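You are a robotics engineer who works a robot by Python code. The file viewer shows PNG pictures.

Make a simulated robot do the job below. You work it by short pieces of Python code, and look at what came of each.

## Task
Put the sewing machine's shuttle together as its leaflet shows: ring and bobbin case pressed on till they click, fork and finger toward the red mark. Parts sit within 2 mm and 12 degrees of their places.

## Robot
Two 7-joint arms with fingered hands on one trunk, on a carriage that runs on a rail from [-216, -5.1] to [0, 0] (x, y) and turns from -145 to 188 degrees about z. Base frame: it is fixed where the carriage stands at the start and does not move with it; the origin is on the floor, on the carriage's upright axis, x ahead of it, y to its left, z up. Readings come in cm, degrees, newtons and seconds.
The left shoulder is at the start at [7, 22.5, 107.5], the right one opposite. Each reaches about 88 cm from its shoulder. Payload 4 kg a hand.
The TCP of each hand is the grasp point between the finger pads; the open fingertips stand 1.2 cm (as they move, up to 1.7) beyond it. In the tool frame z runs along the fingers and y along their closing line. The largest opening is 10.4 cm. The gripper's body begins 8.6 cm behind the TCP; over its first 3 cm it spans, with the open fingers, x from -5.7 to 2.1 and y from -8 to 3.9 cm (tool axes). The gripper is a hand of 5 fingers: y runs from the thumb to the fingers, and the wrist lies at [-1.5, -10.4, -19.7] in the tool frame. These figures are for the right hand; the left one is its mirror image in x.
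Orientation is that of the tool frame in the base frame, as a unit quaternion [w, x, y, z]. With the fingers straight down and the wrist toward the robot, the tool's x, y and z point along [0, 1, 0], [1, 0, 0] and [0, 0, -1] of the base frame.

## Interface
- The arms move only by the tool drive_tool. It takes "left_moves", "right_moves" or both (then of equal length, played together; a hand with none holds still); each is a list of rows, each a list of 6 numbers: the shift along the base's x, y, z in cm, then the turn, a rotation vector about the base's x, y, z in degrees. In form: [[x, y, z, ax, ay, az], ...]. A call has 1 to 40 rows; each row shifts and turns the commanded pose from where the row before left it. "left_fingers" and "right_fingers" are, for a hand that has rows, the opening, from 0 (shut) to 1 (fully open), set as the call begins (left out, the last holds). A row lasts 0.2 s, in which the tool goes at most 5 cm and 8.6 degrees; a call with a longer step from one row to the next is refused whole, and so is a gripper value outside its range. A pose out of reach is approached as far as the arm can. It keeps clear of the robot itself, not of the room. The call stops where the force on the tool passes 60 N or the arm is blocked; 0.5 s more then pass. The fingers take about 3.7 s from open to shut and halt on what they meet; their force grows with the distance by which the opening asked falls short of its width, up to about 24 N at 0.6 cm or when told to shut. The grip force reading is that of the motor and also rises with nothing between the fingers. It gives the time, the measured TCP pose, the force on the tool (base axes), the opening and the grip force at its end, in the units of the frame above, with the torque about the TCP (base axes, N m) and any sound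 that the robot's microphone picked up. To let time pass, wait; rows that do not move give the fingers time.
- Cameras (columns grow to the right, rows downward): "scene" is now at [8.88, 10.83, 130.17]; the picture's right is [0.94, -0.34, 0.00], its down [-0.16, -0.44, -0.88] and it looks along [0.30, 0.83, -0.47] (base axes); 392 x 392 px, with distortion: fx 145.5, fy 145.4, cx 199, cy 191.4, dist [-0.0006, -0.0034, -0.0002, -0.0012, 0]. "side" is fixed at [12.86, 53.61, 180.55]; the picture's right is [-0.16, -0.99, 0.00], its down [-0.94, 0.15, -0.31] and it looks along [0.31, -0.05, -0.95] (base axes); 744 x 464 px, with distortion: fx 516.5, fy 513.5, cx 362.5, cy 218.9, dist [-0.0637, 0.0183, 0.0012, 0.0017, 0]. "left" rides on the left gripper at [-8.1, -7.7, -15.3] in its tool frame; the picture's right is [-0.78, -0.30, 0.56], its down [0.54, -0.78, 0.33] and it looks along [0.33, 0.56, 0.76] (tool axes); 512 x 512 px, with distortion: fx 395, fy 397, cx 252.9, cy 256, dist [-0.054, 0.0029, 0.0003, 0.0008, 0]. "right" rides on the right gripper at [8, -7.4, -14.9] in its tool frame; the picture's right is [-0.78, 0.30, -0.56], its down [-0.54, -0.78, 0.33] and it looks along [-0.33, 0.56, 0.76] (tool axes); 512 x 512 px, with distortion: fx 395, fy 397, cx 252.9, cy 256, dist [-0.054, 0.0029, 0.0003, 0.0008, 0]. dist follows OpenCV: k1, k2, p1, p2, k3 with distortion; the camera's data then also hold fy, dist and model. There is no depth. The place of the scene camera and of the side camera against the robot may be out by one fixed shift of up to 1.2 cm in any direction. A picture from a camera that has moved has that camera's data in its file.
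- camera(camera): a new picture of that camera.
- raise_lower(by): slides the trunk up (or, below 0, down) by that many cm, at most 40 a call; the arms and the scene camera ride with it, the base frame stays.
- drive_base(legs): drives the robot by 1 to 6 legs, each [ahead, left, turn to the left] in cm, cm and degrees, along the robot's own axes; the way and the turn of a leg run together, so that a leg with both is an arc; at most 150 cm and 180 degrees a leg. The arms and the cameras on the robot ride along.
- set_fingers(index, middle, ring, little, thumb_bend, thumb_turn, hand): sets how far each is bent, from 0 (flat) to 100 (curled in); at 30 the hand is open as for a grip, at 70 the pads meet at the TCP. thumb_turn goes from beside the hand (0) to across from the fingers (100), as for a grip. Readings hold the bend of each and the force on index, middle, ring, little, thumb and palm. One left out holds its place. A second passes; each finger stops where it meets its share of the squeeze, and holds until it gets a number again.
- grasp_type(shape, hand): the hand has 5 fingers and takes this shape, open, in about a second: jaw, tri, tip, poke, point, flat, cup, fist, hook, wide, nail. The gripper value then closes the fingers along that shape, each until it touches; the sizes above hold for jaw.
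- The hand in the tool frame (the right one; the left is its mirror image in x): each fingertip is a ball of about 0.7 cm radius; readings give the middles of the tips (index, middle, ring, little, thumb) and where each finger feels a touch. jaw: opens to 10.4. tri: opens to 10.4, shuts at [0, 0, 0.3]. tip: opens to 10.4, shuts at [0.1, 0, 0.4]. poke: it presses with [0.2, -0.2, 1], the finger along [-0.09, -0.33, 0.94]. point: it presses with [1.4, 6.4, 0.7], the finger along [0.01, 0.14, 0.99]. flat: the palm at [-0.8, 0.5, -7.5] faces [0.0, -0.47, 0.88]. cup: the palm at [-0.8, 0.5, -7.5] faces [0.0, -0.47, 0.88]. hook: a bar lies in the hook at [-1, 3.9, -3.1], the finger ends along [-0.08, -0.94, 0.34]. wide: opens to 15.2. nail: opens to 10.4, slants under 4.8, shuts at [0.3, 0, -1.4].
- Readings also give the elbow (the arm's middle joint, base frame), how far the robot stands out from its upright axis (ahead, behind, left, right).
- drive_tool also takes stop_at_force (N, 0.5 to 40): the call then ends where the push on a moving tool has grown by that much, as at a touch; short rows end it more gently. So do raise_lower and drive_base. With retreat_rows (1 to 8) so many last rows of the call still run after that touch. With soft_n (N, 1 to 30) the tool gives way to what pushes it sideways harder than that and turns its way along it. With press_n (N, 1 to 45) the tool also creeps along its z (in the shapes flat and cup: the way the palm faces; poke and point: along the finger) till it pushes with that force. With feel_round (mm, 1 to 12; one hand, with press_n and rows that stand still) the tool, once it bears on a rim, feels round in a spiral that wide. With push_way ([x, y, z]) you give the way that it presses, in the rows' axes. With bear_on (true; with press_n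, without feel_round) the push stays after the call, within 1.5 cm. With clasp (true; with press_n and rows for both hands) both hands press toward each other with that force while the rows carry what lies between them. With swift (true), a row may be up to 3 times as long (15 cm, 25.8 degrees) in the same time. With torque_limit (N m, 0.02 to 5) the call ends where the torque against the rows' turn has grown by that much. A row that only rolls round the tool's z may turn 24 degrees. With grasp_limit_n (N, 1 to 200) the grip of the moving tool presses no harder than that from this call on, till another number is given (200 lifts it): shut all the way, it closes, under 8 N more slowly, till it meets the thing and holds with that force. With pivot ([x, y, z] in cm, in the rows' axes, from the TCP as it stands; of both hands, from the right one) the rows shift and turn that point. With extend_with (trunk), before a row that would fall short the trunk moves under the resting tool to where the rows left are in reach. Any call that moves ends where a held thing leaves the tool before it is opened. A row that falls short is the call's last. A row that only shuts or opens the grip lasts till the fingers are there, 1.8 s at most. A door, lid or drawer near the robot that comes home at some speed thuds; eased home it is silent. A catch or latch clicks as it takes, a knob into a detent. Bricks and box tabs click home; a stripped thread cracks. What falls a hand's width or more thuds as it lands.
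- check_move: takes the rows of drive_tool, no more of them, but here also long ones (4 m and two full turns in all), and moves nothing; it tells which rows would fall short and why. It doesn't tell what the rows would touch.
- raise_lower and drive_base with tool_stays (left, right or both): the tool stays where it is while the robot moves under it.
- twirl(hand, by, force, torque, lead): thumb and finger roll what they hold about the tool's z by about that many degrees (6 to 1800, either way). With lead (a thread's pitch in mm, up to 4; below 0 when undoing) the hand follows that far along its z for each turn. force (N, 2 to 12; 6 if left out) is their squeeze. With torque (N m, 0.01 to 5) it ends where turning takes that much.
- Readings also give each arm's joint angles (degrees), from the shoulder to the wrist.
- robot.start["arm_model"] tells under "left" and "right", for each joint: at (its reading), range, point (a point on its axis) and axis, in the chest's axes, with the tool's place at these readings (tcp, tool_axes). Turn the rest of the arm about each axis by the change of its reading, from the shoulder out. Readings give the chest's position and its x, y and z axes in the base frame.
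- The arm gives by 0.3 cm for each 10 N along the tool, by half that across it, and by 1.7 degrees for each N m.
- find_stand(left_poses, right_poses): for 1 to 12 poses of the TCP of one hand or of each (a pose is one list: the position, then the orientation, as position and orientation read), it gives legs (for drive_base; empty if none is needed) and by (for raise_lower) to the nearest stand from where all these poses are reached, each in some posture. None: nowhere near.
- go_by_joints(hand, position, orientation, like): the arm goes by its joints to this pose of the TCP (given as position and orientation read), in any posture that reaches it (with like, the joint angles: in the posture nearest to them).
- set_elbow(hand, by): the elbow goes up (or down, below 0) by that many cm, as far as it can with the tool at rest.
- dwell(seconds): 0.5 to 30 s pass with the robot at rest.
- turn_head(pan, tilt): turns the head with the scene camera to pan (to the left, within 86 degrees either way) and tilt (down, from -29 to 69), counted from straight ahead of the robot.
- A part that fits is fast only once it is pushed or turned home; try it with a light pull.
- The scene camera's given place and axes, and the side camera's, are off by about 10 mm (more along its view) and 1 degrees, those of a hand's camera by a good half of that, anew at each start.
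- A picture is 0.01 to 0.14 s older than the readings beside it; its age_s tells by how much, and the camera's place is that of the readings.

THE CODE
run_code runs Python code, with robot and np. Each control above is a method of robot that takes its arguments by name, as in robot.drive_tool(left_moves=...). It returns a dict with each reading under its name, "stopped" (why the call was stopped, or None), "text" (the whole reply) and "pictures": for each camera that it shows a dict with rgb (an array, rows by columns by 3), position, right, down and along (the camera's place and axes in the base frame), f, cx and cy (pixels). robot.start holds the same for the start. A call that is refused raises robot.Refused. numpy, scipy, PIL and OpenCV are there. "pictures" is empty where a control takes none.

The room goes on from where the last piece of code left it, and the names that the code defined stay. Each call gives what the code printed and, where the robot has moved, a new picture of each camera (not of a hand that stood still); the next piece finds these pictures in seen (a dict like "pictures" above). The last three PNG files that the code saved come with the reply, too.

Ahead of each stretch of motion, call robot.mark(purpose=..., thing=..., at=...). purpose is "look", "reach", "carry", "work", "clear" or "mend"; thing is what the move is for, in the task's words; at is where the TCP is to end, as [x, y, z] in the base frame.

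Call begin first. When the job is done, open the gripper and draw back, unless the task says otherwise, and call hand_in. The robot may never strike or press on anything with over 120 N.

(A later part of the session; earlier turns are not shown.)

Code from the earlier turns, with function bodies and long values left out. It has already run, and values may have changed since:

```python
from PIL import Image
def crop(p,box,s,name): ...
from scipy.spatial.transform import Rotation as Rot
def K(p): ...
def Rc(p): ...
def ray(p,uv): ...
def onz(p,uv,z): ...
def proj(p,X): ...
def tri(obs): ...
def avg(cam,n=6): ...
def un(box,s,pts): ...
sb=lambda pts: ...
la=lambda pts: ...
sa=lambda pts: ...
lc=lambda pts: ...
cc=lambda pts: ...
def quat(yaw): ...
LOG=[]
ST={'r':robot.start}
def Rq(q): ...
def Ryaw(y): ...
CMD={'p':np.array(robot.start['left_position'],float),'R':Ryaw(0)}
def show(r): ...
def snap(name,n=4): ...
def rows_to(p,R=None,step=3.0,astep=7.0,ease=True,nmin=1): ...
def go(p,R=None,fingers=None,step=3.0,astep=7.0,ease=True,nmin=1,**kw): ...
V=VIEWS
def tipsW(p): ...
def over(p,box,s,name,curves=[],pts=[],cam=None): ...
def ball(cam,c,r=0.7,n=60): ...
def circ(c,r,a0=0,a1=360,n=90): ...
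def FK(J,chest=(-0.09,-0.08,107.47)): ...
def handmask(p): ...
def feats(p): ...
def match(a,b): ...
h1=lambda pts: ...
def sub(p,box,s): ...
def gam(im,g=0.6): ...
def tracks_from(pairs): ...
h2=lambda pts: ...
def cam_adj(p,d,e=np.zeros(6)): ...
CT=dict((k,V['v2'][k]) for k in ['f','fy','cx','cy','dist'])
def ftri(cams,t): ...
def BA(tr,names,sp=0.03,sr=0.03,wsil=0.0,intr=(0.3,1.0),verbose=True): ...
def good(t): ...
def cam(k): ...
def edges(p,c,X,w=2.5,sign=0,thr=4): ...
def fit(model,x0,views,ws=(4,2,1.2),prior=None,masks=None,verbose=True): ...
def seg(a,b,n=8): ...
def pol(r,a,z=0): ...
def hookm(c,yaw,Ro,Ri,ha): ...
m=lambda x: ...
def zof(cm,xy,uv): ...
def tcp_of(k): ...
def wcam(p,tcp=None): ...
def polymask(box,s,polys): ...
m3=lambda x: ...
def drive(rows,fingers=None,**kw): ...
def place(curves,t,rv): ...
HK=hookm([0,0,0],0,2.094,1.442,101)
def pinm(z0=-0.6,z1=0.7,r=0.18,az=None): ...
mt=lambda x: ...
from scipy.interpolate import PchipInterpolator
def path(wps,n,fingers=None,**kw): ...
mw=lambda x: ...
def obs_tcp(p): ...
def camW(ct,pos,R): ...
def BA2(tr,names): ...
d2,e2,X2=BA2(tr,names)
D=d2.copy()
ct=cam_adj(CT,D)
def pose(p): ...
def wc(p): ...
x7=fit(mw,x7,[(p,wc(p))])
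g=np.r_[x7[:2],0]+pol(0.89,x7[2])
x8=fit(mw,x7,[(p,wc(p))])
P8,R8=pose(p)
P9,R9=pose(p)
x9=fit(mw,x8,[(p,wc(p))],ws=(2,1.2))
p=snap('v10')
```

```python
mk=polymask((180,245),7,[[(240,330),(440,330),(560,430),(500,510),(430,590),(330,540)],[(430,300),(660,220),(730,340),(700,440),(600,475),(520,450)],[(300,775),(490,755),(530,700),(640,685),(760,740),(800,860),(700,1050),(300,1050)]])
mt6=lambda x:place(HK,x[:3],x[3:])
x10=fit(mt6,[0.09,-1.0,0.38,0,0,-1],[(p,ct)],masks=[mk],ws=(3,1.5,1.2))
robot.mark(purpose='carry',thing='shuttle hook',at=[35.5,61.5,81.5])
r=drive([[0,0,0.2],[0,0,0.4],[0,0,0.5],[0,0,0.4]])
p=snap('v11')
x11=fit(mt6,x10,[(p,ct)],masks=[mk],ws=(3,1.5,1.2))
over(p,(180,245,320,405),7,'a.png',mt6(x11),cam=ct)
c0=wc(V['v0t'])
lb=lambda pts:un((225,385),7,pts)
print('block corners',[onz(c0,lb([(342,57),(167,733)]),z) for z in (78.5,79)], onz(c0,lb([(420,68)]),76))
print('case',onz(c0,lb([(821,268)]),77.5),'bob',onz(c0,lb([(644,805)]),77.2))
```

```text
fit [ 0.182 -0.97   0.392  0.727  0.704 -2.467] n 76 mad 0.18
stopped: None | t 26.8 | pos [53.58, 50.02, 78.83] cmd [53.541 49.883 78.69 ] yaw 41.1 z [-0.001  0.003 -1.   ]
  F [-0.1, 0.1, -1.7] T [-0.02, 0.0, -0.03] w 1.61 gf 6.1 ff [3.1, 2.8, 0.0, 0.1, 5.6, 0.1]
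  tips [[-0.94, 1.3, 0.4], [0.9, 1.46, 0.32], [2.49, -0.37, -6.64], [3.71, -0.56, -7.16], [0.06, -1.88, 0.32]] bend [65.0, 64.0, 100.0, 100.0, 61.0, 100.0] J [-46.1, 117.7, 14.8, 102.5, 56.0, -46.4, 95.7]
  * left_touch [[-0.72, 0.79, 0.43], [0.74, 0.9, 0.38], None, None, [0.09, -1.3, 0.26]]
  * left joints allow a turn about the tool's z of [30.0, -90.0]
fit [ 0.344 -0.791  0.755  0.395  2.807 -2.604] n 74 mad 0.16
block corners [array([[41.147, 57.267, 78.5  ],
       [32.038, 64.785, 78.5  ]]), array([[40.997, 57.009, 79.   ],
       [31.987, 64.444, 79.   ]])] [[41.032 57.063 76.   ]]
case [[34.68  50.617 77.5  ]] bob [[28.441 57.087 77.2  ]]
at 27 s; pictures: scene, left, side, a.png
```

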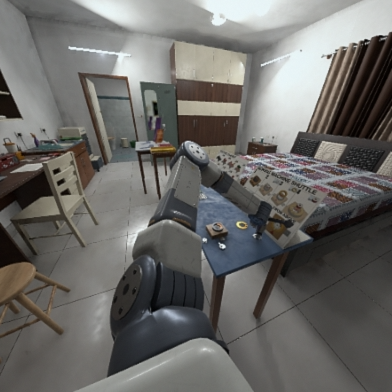

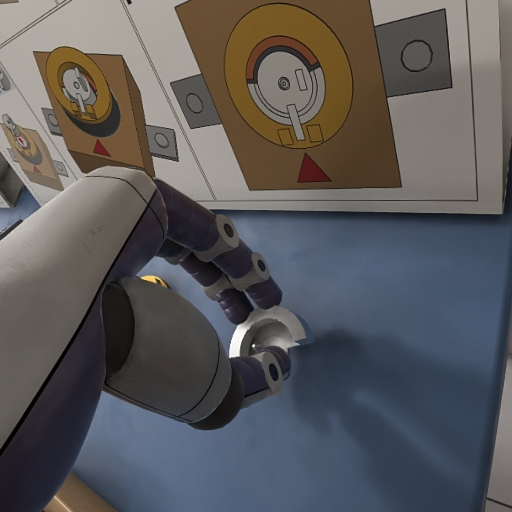

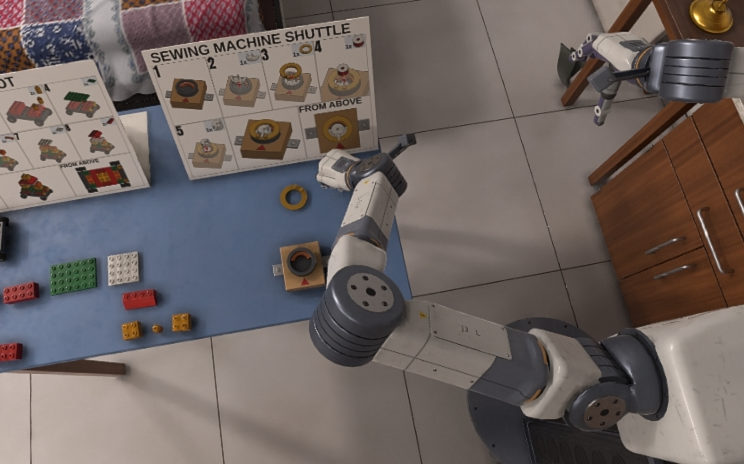

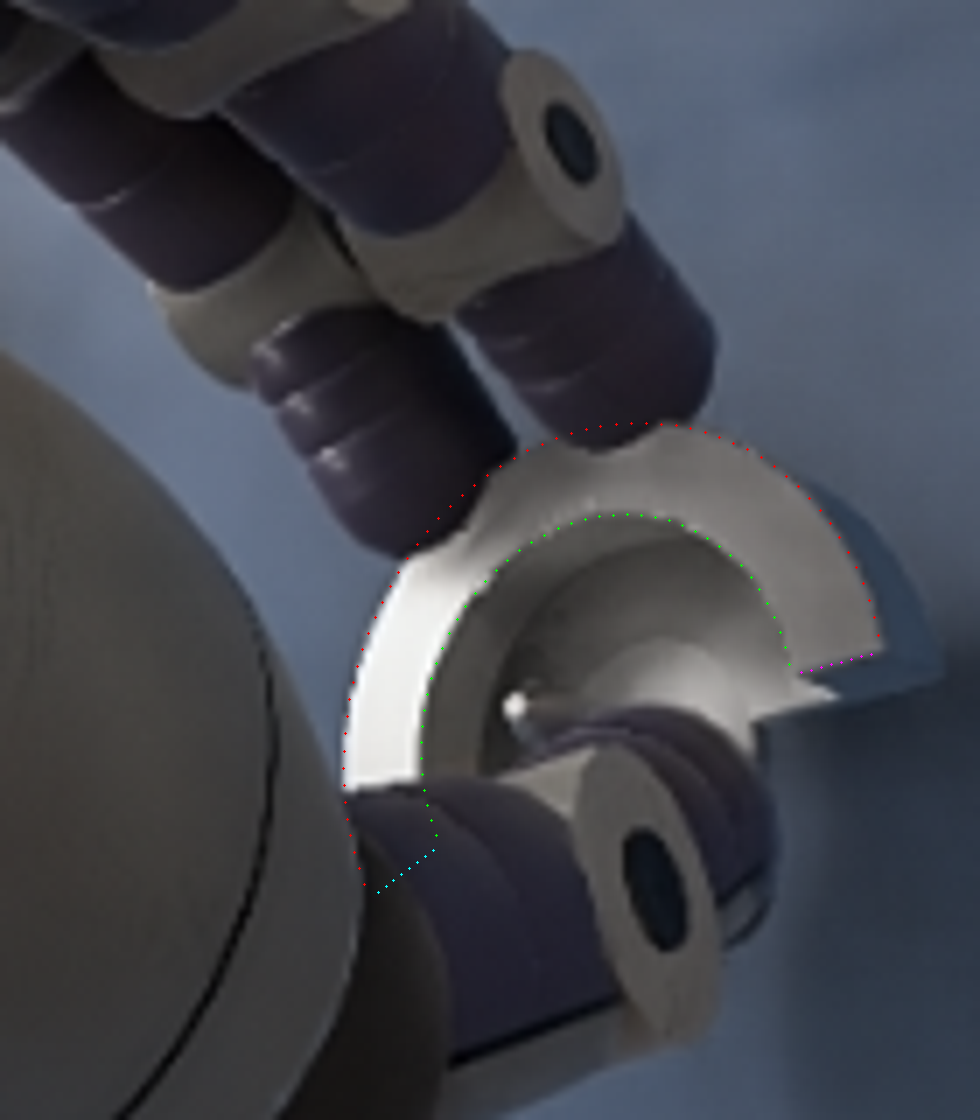

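```python
def path_rows(wps,n):
    R0=CMD['R'].as_matrix(); ya=np.degrees(np.arctan2(R0[1,1],R0[0,1])); y0=CMD.get('yaw',ya); y0=y0+(ya-y0+180)%360-180
    ts=[0]+[w[0] for w in wps]; Q=np.array([np.r_[CMD['p'],y0]]+[np.r_[w[1],w[2]] for w in wps])
    f=PchipInterpolator([-1]+ts+[2],np.vstack([Q[0],Q,Q[-1]]))
    q=f(np.linspace(0,1,n+1)); dq=np.diff(q,axis=0)
    tilt=(CMD['R']*Ryaw(y0).inv()).as_rotvec()
    Rs=[Rot.from_rotvec(tilt*(1-i/n))*Ryaw(q[i,3]) for i in range(n+1)]
    print('max step',np.linalg.norm(dq[:,:3],axis=1).max().round(2),np.abs(dq[:,3]).max().round(1))
    return [list(dq[i,:3])+list(np.degrees((Rs[i+1]*Rs[i].inv()).as_rotvec())) for i in range(n)]
def path(wps,n,fingers=None,**kw):
    rows=path_rows(wps,n); t=robot.check_move(left_moves=rows)['text']
    if 'every row is in reach' not in t: print(t); raise RuntimeError('not in reach')
    CMD['yaw']=wps[-1][2]
    return drive(rows,fingers,**kw)
r=path([(0.25,[51.5,51.3,83],62),(0.7,[39.5,58.5,85],150),(1,[35.95,60.85,84],182.5)],28)
p=snap('v12');print(pose(p)[0])
crop(p,(180,220,440,480),4,'a.png')
```

```text
max step 1.38 8.3
stopped: None | t 32.6 | pos [36.1, 61.02, 84.08] cmd [35.95 60.85 84.  ] yaw -177.7 z [ 0.001  0.001 -1.   ]
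  F [-0.6, -0.3, -1.1] T [0.03, 0.02, 0.03] w 1.6 gf 6.1 ff [2.8, 2.4, 0.0, 0.0, 5.7, 0.0]
  tips [[-0.94, 1.3, 0.4], [0.9, 1.46, 0.32], [2.49, -0.37, -6.64], [3.71, -0.56, -7.16], [0.06, -1.88, 0.32]] bend [65.0, 65.0, 100.0, 100.0, 61.0, 100.0] J [-40.4, 121.4, 0.2, 75.5, 122.5, -94.4, 169.6]
  * left_touch [[-0.67, 0.78, 0.38], [0.64, 0.9, 0.41], None, None, [0.09, -1.29, 0.32]]
  * left joints allow a turn about the tool's z of [360.0, -30.0]
[36.113 61.117 84.102]
at 33 s; pictures: scene, left, side, a.png
```

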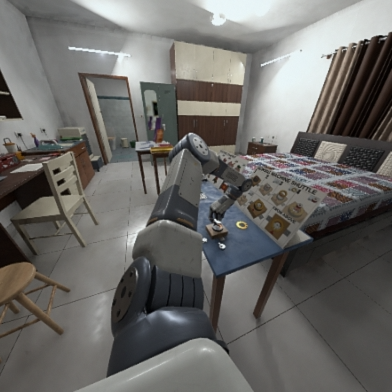

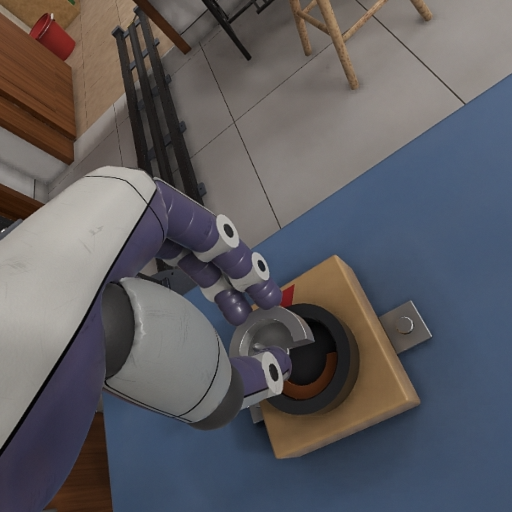

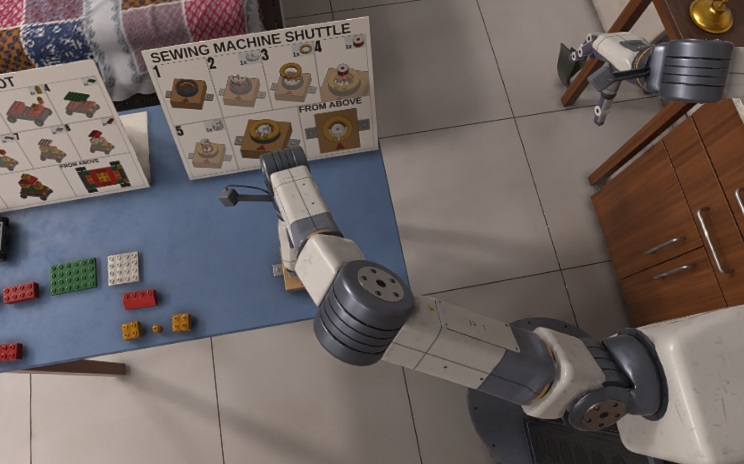

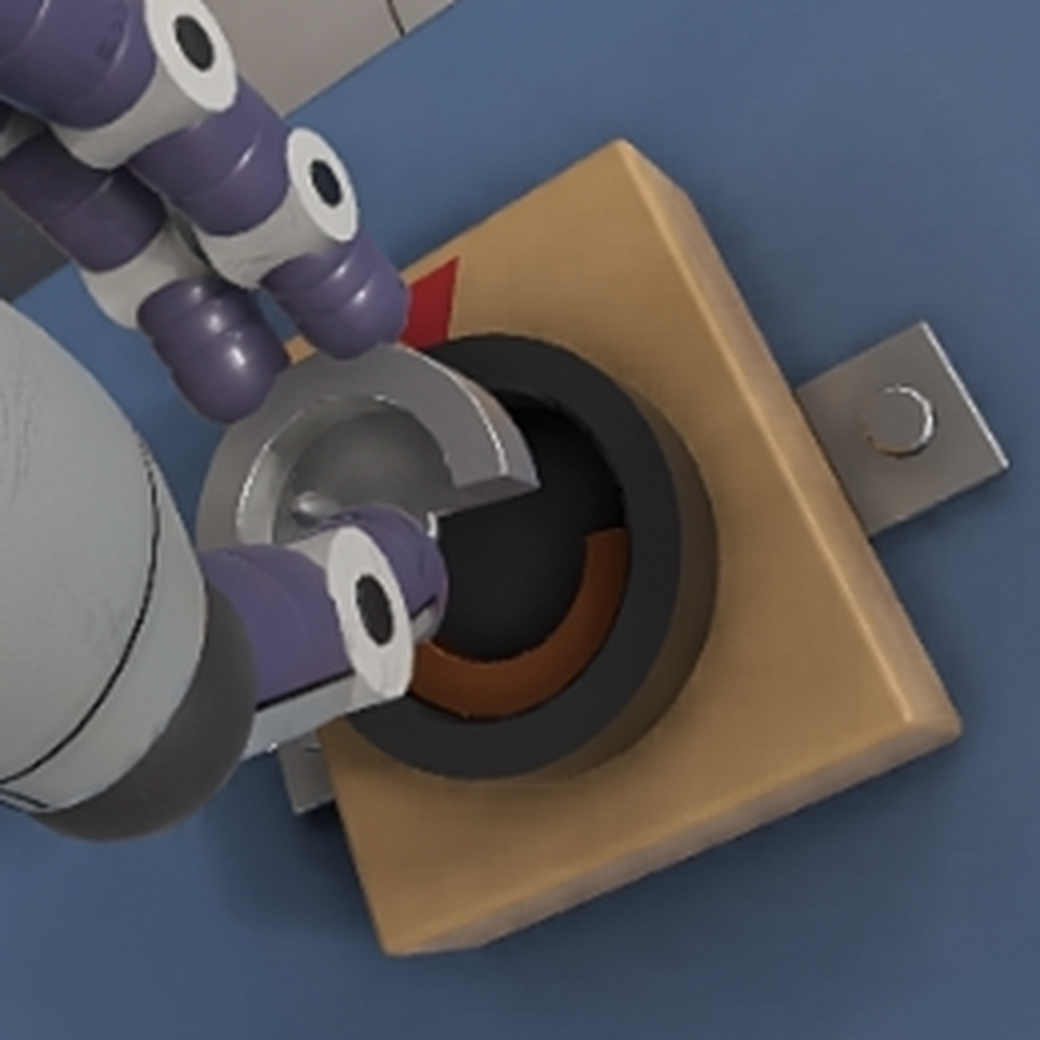

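```python
p=snap('v12',10);c12=wc(p);b12=lambda pts:un((180,220),4,pts)
print('corner A',tri([(c0,lb([(167,733)])[0]),(c12,b12([(620,137)])[0])]))
print('corner B',tri([(c0,lb([(342,57)])[0]),(c12,b12([(386,957)])[0])]))
print('tab',onz(c12,b12([(923,321),(1008,463),(872,540),(795,388)]),76.15))
print('top',onz(c12,b12([(620,137),(915,722),(386,957)]),78.8),'bottom',onz(c12,b12([(688,192),(965,733),(475,948)]),76))
gam(sub(p,(250,290,370,425),8),0.45).save('a.png')
print('race bottom',onz(c12,b12([(680,440),(718,560),(700,660),(640,740)]),78.8))
for z in (80,80.3): print('race top',onz(c12,b12([(490,333),(620,390),(680,560),(640,690),(490,778),(360,735)]),z))
```

```text
corner A (array([31.943, 64.689, 78.748]), [array([-0.3,  0.8]), array([-0.1,  1.6])])
corner B (array([41.037, 57.118, 78.801]), [array([0. , 0.2]), array([-0. ,  0.4])])
tab [[35.551 67.06  76.15 ]
 [37.868 67.145 76.15 ]
 [38.035 65.011 76.15 ]
 [35.578 64.974 76.15 ]]
top [[31.884 64.747 78.8  ]
 [40.774 64.982 78.8  ]
 [41.017 57.126 78.8  ]] bottom [[31.831 64.791 76.   ]
 [40.777 64.978 76.   ]
 [41.021 57.032 76.   ]]
race bottom [[36.397 63.727 78.8  ]
 [38.062 63.55  78.8  ]
 [39.115 62.807 78.8  ]
 [39.722 61.651 78.8  ]]
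race top [[34.209 62.152 80.   ]
 [35.839 63.563 80.   ]
 [38.176 63.421 80.   ]
 [39.402 62.311 80.   ]
 [39.648 60.    80.   ]
 [38.48  58.36  80.   ]]
race top [[34.352 62.258 80.3  ]
 [35.956 63.647 80.3  ]
 [38.257 63.507 80.3  ]
 [39.464 62.415 80.3  ]
 [39.706 60.14  80.3  ]
 [38.556 58.525 80.3  ]]
at 33 s; pictures: a.png
```

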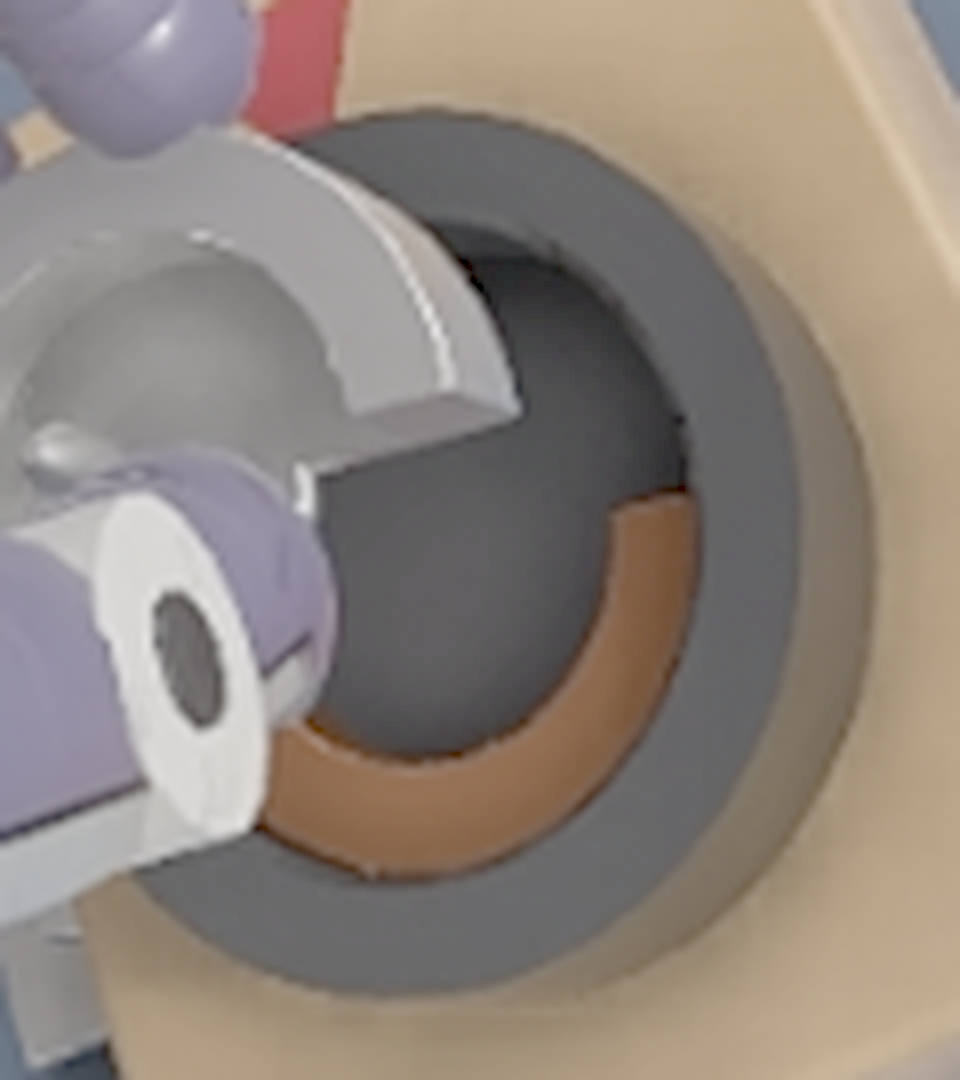

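```python
def G(p,g=0.45):
    q=dict(p);q['rgbf']=255*(p['rgbf']/255)**g;q['rgb']=q['rgbf'].astype(np.uint8);return q
pg=G(p)
def racem(x): return [circ([x[0],x[1],x[2]],x[3],-55,165,80),circ([x[0],x[1],x[2]],x[4],-45,150,60),circ([x[0],x[1],78.8],x[3],0,115,40)]
xr=fit(racem,[36.85,60.95,80.1,2.85,2.13],[(pg,c12)],ws=(3,1.5,1.2))
print('driver',onz(c12,un((250,290),8,[(610,515),(692,493),(420,762)]),xr[2]-0.3)-np.r_[xr[:2],0])
HKB=HK+[circ([0,0,-0.9],2.094,-99,-55,16),seg(pol(0.9,-101,-0.9),pol(2.05,-101,-0.9))]
mth=lambda x:place(HKB,[x[0],x[1],0.38],[0,0,x[2]])
x12=fit(mth,[0.18,-0.97,-2.5],[(p,ct)],masks=[mk],ws=(1.5,1.2))
for k in ['v10','v11']: fit(mth,x12,[(V[k],ct)],masks=[mk],ws=(1.5,1.2))
P12,R12=pose(p)
print('hook centre',P12+R12.apply([x12[0],x12[1],0.38]))
over(pg,(220,290,370,425),7,'a.png',racem(xr)+[P12+R12.apply(X) for X in mth(x12)],cam=c12)
```

```text
fit [36.897 60.891 80.161  2.911  2.172] n 170 mad 0.12
driver [[ 0.451  1.423 79.861]
 [ 0.557  1.997 79.861]
 [ 1.374 -0.427 79.861]]
fit [ 0.186 -0.996 -2.762] n 95 mad 0.25
fit [ 0.175 -0.979 -2.699] n 90 mad 0.18
fit [ 0.176 -0.986 -2.284] n 97 mad 0.20
hook centre [37.116 60.971 83.723]
at 33 s; pictures: a.png
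```

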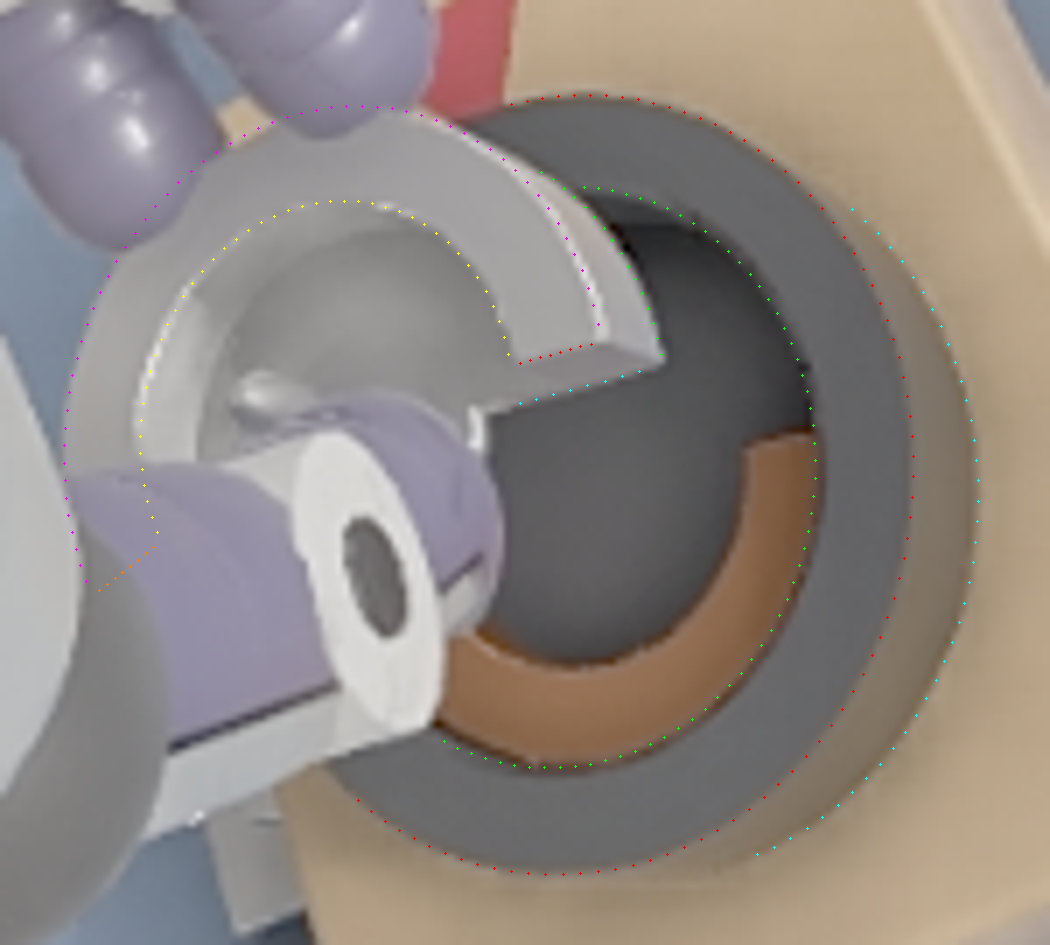

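```python
r=path([(1,CMD['p']+[-0.2,-0.11,-2.4],184.5)],5)
p=snap('v13',8);c13=wc(p);pg=G(p);P13,R13=pose(p);print(P13)
def rtop(x,z=80.17): return [circ([x[0],x[1],z],2.911,-30,150,80),circ([x[0],x[1],z],2.172,0,130,50),circ([x[0],x[1],z-1.36],2.911,0,115,40)]
x13=fit(rtop,xr[:2],[(pg,c13)],masks=[mk],ws=(3,1.5,1.2))
fit(lambda x:rtop(x,x[2]),[*x13,80.17],[(pg,c13)],masks=[mk],ws=(1.5,1.2))
xh13=fit(mth,x12,[(p,ct)],masks=[mk],ws=(1.5,1.2))
print('hook centre',P13+R13.apply([xh13[0],xh13[1],0.38]))
over(G(p,0.6),(200,275,350,410),7,'a.png',rtop(x13)+[P13+R13.apply(X) for X in mth(xh13)],cam=c13)
```

```text
max step 0.71 0.6
stopped: None | t 34.0 | pos [35.87, 61.12, 81.64] cmd [35.75 60.74 81.6 ] yaw -175.6 z [-0.001  0.001 -1.   ]
  F [0.1, 0.6, -0.4] T [0.01, 0.0, -0.04] w 1.6 gf 6.3 ff [2.8, 2.4, 0.0, 0.1, 5.6, 0.0]
  tips [[-0.94, 1.3, 0.4], [0.9, 1.46, 0.32], [2.49, -0.37, -6.64], [3.71, -0.56, -7.16], [0.06, -1.88, 0.32]] bend [65.0, 65.0, 100.0, 100.0, 61.0, 100.0] J [-44.3, 120.5, 1.5, 74.8, 123.5, -92.2, 171.3]
  * left_touch [[-0.7, 0.79, 0.43], [0.68, 0.84, 0.41], None, None, [0.12, -1.33, 0.27]]
  * left joints allow a turn about the tool's z of [360.0, -20.0]
[35.811 61.097 81.683]
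fit [36.932 60.949] n 157 mad 0.12
fit [36.928 60.943 80.152] n 158 mad 0.13
fit [ 0.171 -1.02  -2.218] n 90 mad 0.24
hook centre [36.841 61.005 81.302]
at 34 s; pictures: scene, left, side, a.png
```

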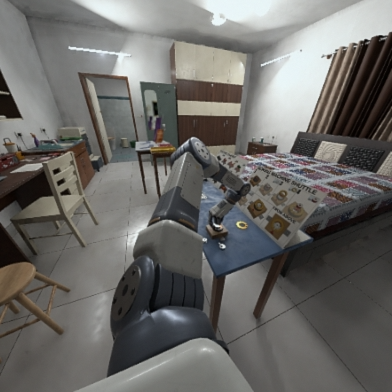

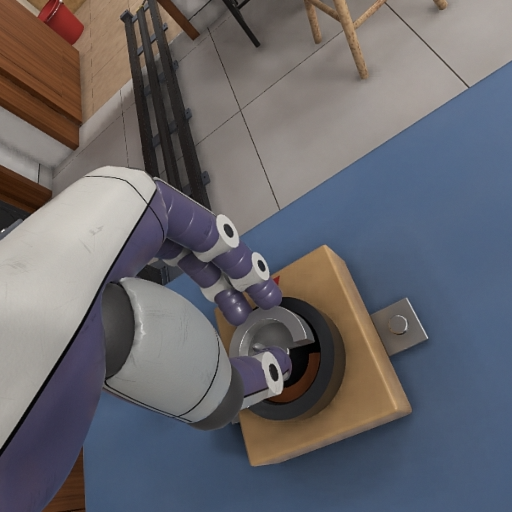

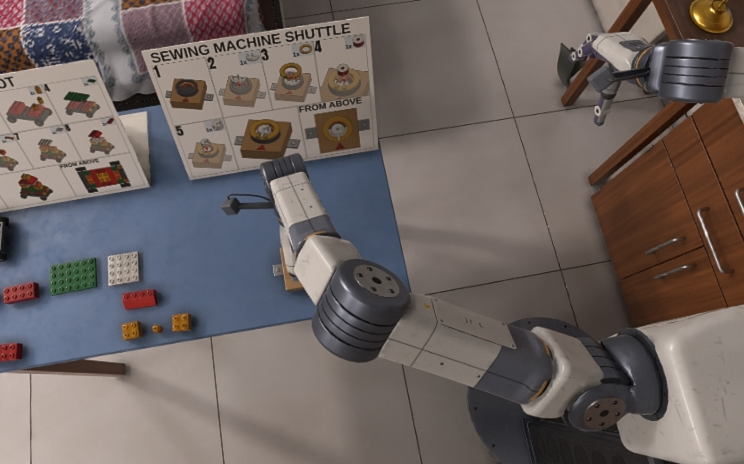

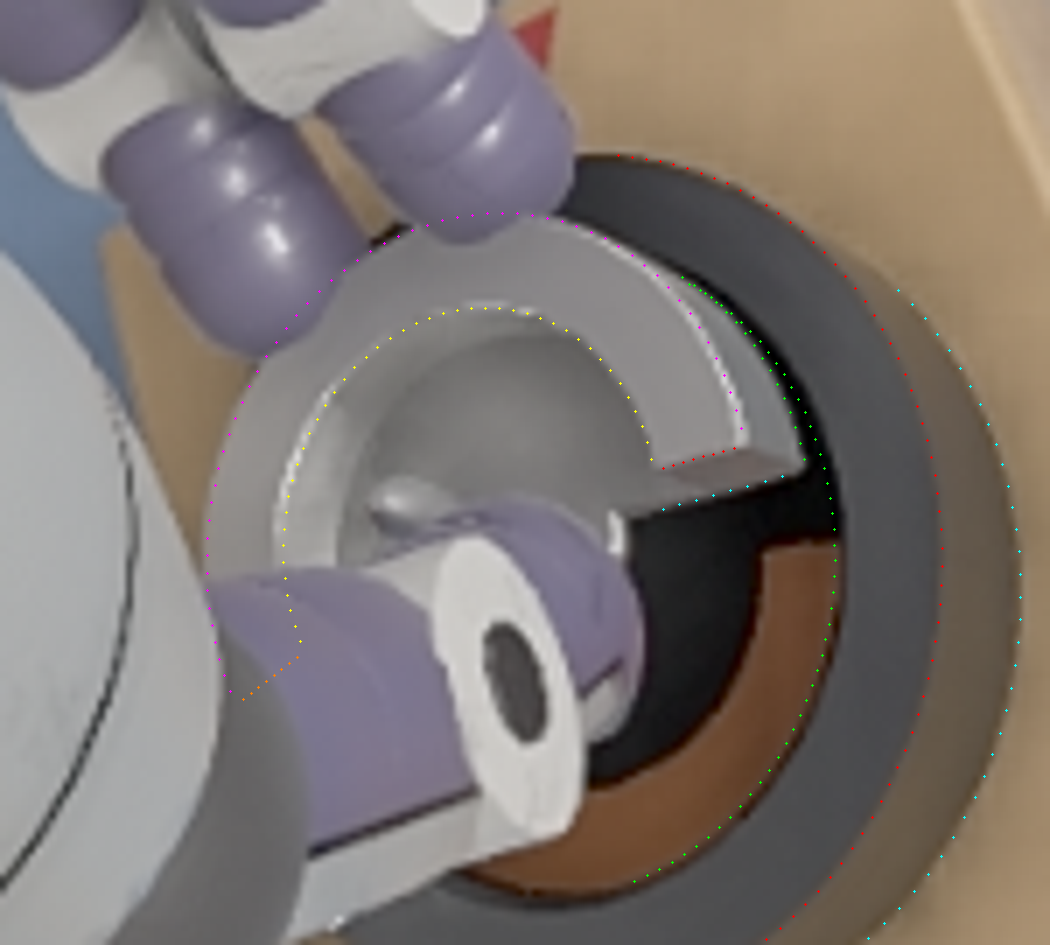

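```python
robot.mark(purpose='carry',thing='shuttle hook',at=[35.95,61.05,81.3])
r=drive([[0.07,-0.03,-0.04],[0.06,-0.03,-0.05]]+[[0,0,-0.05]]*14,stop_at_force=2)
def look_hook(name):
    p=snap(name,8);c=wc(p);pg=G(p);P,R=pose(p);print(P)
    xr_=fit(rtop,xr[:2],[(pg,c)],masks=[mk],ws=(3,1.5,1.2))
    xh_=fit(mth,x12,[(p,ct)],masks=[mk],ws=(2.5,1.5,1.2))
    print('hook centre',P+R.apply([xh_[0],xh_[1],0.38]))
    over(G(p,0.6),(200,275,350,410),7,'a.png',rtop(xr_)+[P+R.apply(X) for X in mth(xh_)],cam=c)
def rtop(x,z=80.17): return [circ([x[0],x[1],z],2.911,-30,150,80),circ([x[0],x[1],z],2.22,80,130,30),circ([x[0],x[1],z-1.36],2.911,0,115,40)]
look_hook('v14')
```

```text
stopped: stopped in row 10 (left hand): the force on the tool changed by as much as was asked; the commanded pose now lies on the row's line, as far along as the tool got | t 36.5 | pos [35.96, 60.72, 81.5] cmd [35.84 60.34 81.46] yaw -175.6 z [-0.001  0.001 -1.   ]
  F [-0.4, 0.3, 0.1] T [0.02, 0.03, 0.01] w 1.61 gf 5.9 ff [3.0, 2.4, 0.0, 0.0, 5.5, 0.0]
  tips [[-0.86, 1.16, 0.37], [0.9, 1.46, 0.32], [2.49, -0.37, -6.64], [3.71, -0.56, -7.16], [0.13, -1.91, 0.24]] bend [65.0, 65.0, 100.0, 100.0, 62.0, 100.0] J [-44.7, 120.6, 1.7, 74.9, 123.6, -91.9, 171.6]
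  * left_touch [[-0.62, 0.79, 0.48], [0.82, 0.86, 0.39], None, None, [0.16, -1.26, 0.31]]
  * left joints allow a turn about the tool's z of [360.0, -20.0]
  * stopped in row 10 (left hand) the force on the tool changed by as much as was asked; the commanded pose now lies on the row's line, as far along as the tool got
[35.901 60.859 81.507]
fit [36.956 60.861] n 148 mad 0.10
fit [ 0.253 -0.975 -5.095] n 96 mad 0.28
hook centre [36.891 60.682 81.125]
at 36 s; pictures: scene, side, a.png
```

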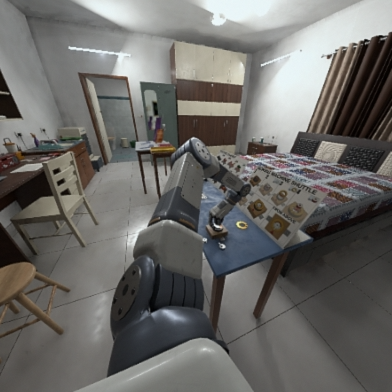

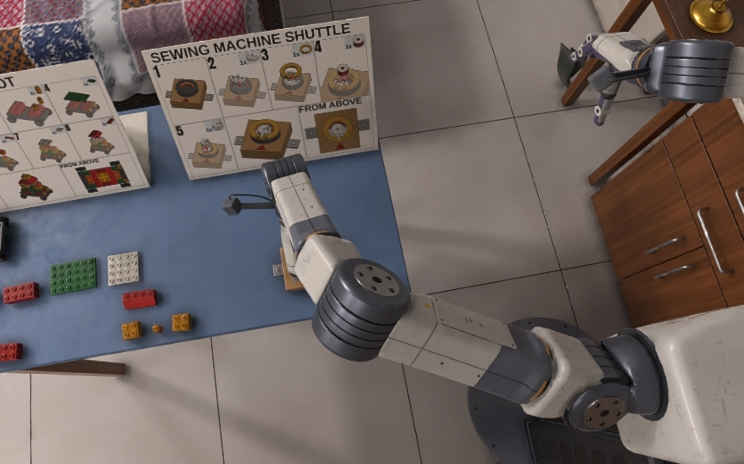

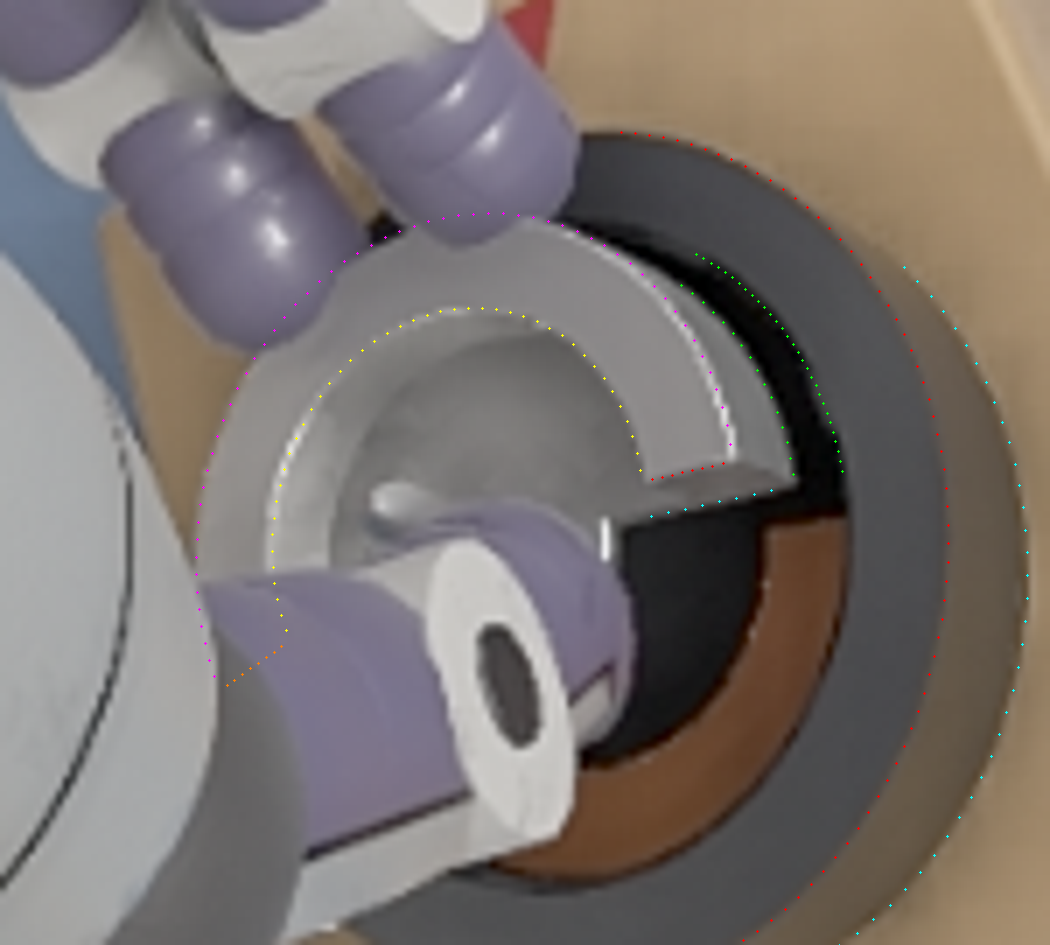

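```python
mtt=lambda x:place(HKB,x[:3],x[3:])
for k in ['v11','v12','v13','v14']:
    x=fit(mtt,[0.2,-0.98,0.38,0,0,-3],[(G(V[k],0.7),ct)],masks=[mk],ws=(2,1.5,1.2),prior=lambda x:[(x[2]-0.38)/0.02])
    P,R=pose(V[k]); print('  bottom centre',P+R.apply(place([[[0,0,-0.9]]],x[:3],x[3:])[0][0]))
W=Image.new('RGB',(1400,700))
for i,k in enumerate(['v13','v14']): W.paste(sub(V[k],(220,290,320,390),7),(700*i,0))
W.save('a.png')
```

```text
fit [ 0.177 -0.981  0.38   0.709  0.601 -2.381] n 99 mad 0.19
  bottom centre [52.752 49.533 77.552]
fit [ 0.173 -0.999  0.379  0.489  1.067 -2.374] n 93 mad 0.19
  bottom centre [37.128 60.969 82.824]
fit [ 0.163 -1.025  0.379  0.082  1.501 -1.683] n 90 mad 0.18
  bottom centre [36.847 60.991 80.403]
fit [ 0.246 -0.982  0.379  0.363  1.215 -4.609] n 97 mad 0.16
  bottom centre [36.904 60.672 80.227]
at 36 s; pictures: a.png
```

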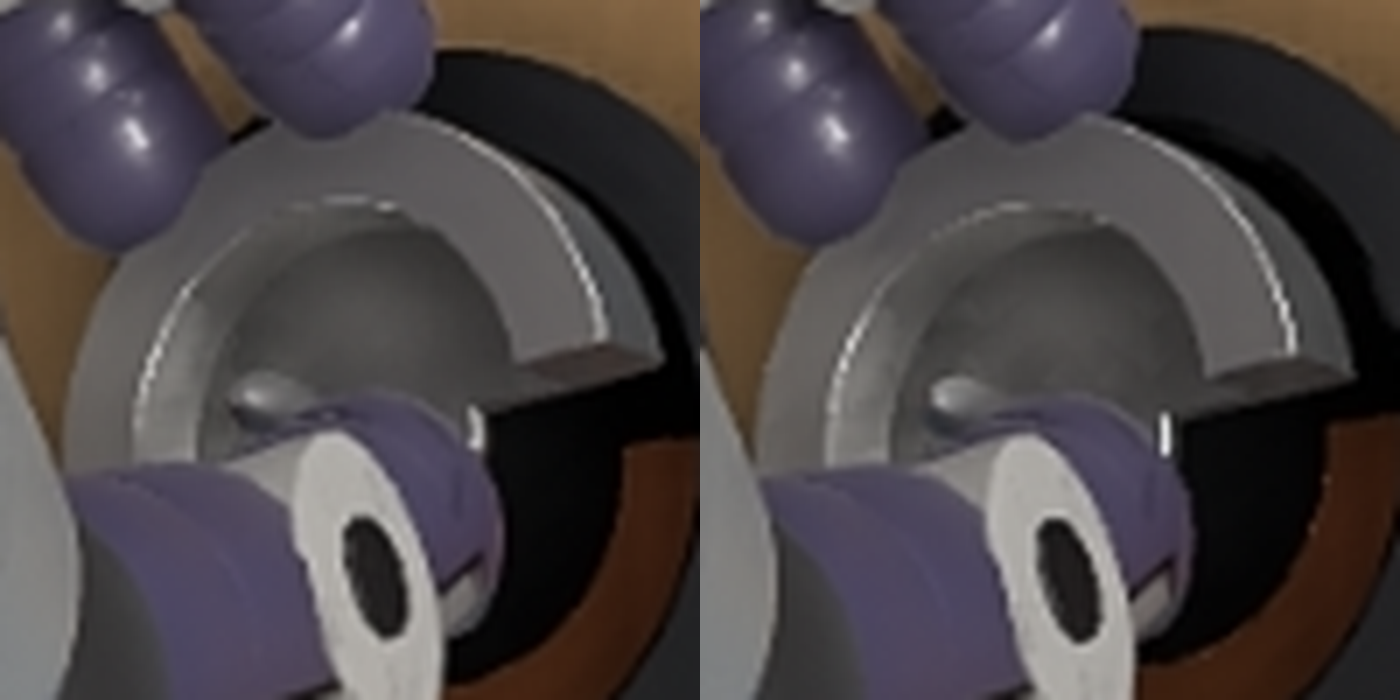

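```python
import re
def drive(rows,fingers=None,**kw):
    rows=[list(map(float,list(x)+[0]*(6-len(x)))) for x in rows]
    if fingers is not None: kw['left_fingers']=fingers
    f0=FK(ST['r']['left_joint angles'])[0]*.6+.4*np.array(ST['r']['left_position'])
    r=robot.drive_tool(left_moves=rows,**kw)
    f1=FK(r['left_joint angles'])[0]*.6+.4*np.array(r['left_position']); got=CMD['p']+f1-f0
    n=len(rows)
    if r['stopped']:
        mm=re.search(r'row (\d+)',r['stopped']); n=int(mm.group(1)) if mm else n
    for x in rows[:n]:
        CMD['p']=CMD['p']+x[:3];CMD['R']=Rot.from_rotvec(np.radians(x[3:]))*CMD['R']
    if r['stopped'] and np.linalg.norm(rows[n-1][:3])>0:
        u=np.array(rows[n-1][:3]);u/=np.linalg.norm(u);CMD['p']=CMD['p']+u*((got-CMD['p'])@u)
    if 'press_n' in kw: CMD['p'][2]=got[2]
    if 'feel_round' in kw or 'soft_n' in kw: CMD['p']=got
    show(r);LOG.append(r);return r
CMD['p']=np.array([35.88,60.68,81.43])
r=drive([[0.04,0.07,0.03,0,0,1],[0.04,0.07,0,0,0,1]])
look_hook('v15')
```

```text
stopped: None | t 37.1 | pos [35.92, 61.01, 81.44] cmd [35.96 60.82 81.46] yaw -174.0 z [-0.     0.003 -1.   ]
  F [0.6, -0.9, 1.3] T [0.03, -0.01, 0.0] w 1.61 gf 6.4 ff [3.5, 2.4, 0.0, 0.0, 5.5, 0.1]
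  tips [[-0.86, 1.16, 0.37], [0.9, 1.46, 0.32], [2.49, -0.37, -6.64], [3.71, -0.56, -7.16], [0.13, -1.91, 0.24]] bend [65.0, 65.0, 100.0, 100.0, 62.0, 100.0] J [-45.3, 120.5, 2.0, 74.0, 124.5, -92.3, 172.2]
  * left_touch [[-0.66, 0.89, 0.65], [0.79, 0.93, 0.48], None, None, [0.23, -1.29, 0.3]]
  * left joints allow a turn about the tool's z of [360.0, -20.0]
[35.897 61.021 81.44 ]
fit [36.948 60.916] n 139 mad 0.10
fit [ 0.25  -0.991 -4.64 ] n 96 mad 0.20
hook centre [36.909 60.876 81.059]
at 37 s; pictures: scene, side, a.png
```

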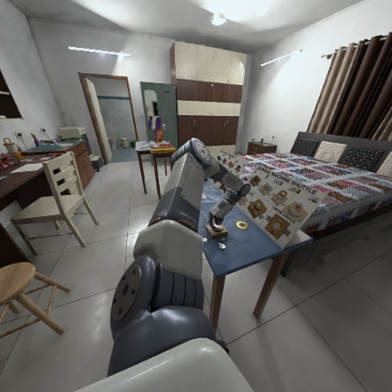

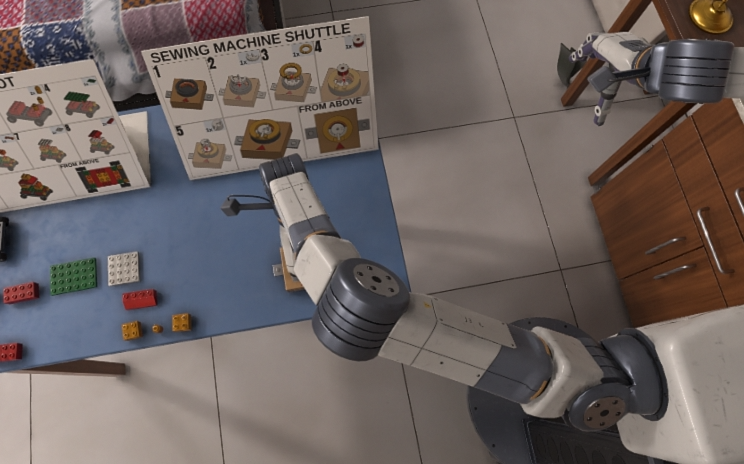

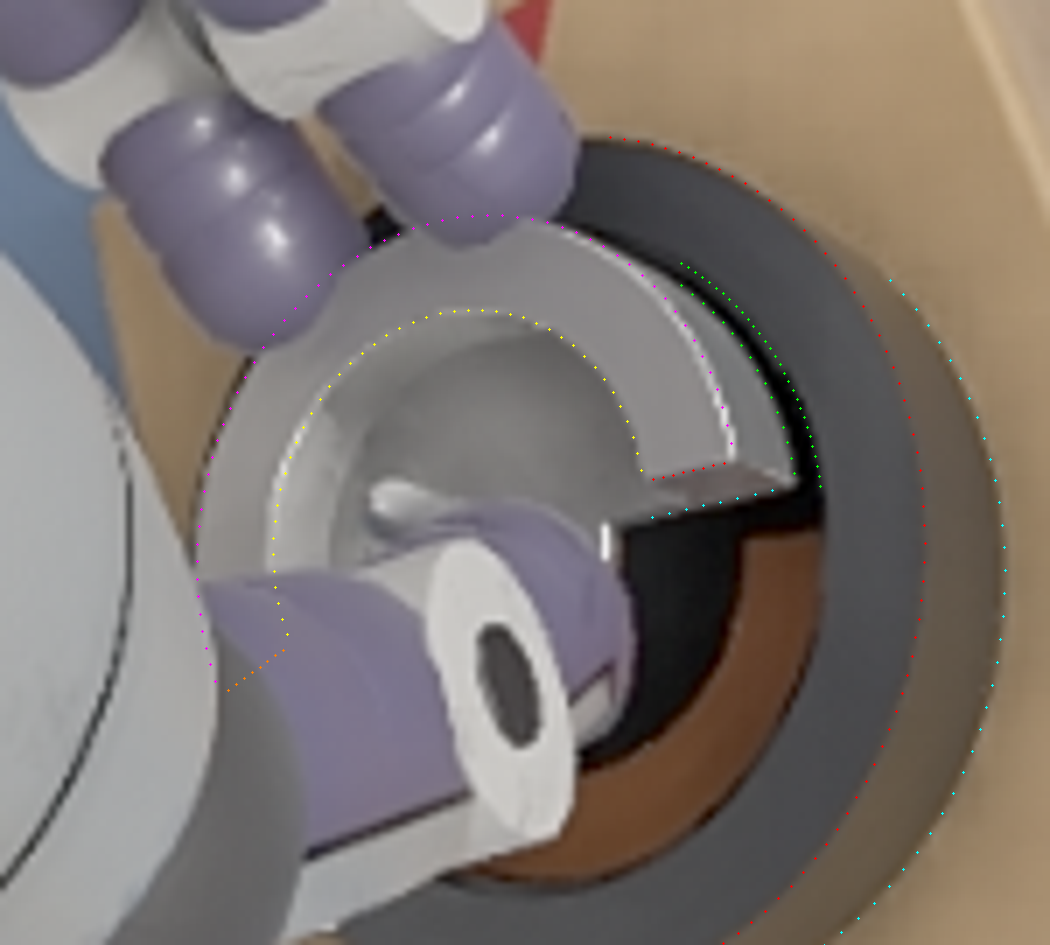

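```python
robot.mark(purpose='clear',thing='shuttle hook',at=[35.9,61.0,81.5])
r=drive([[0,0,0],[0,0,0],[0,0,0]],fingers=0.29)
p=snap('v16',8);c=wc(p);pg=G(p,0.6)
xr_=fit(rtop,xr[:2],[(pg,c)],masks=[mk],ws=(3,1.5,1.2))
over(pg,(200,275,350,410),7,'a.png',rtop(xr_)+hookm([*xr_,79.8],181.7,2.094,1.442,101),cam=c)
```

```text
stopped: None | t 38.8 | pos [35.93, 61.01, 81.44] cmd [35.96 60.82 81.46] yaw -173.4 z [ 0.001  0.001 -1.   ]
  F [0.1, 0.4, -0.3] T [0.03, -0.02, -0.01] w 3.0 gf 0.0 ff [0.1, 0.1, 0.1, 0.0, 0.0, 0.0]
  tips [[-0.94, 2.22, 0.42], [0.91, 2.19, 0.45], [2.48, -0.61, -5.61], [3.53, -0.79, -6.26], [0.05, -2.33, 0.25]] bend [58.0, 58.0, 95.0, 96.0, 58.0, 100.0] J [-45.4, 120.5, 2.0, 73.7, 124.8, -92.4, 172.5]
  * left_mean force [0.15, -0.12, 0.02]
  * right_mean force [0.16, 0.14, 0.17]
  * left joints allow a turn about the tool's z of [360.0, -20.0]
fit [36.928 60.908] n 144 mad 0.11
at 39 s; pictures: scene, left, side, a.png
```

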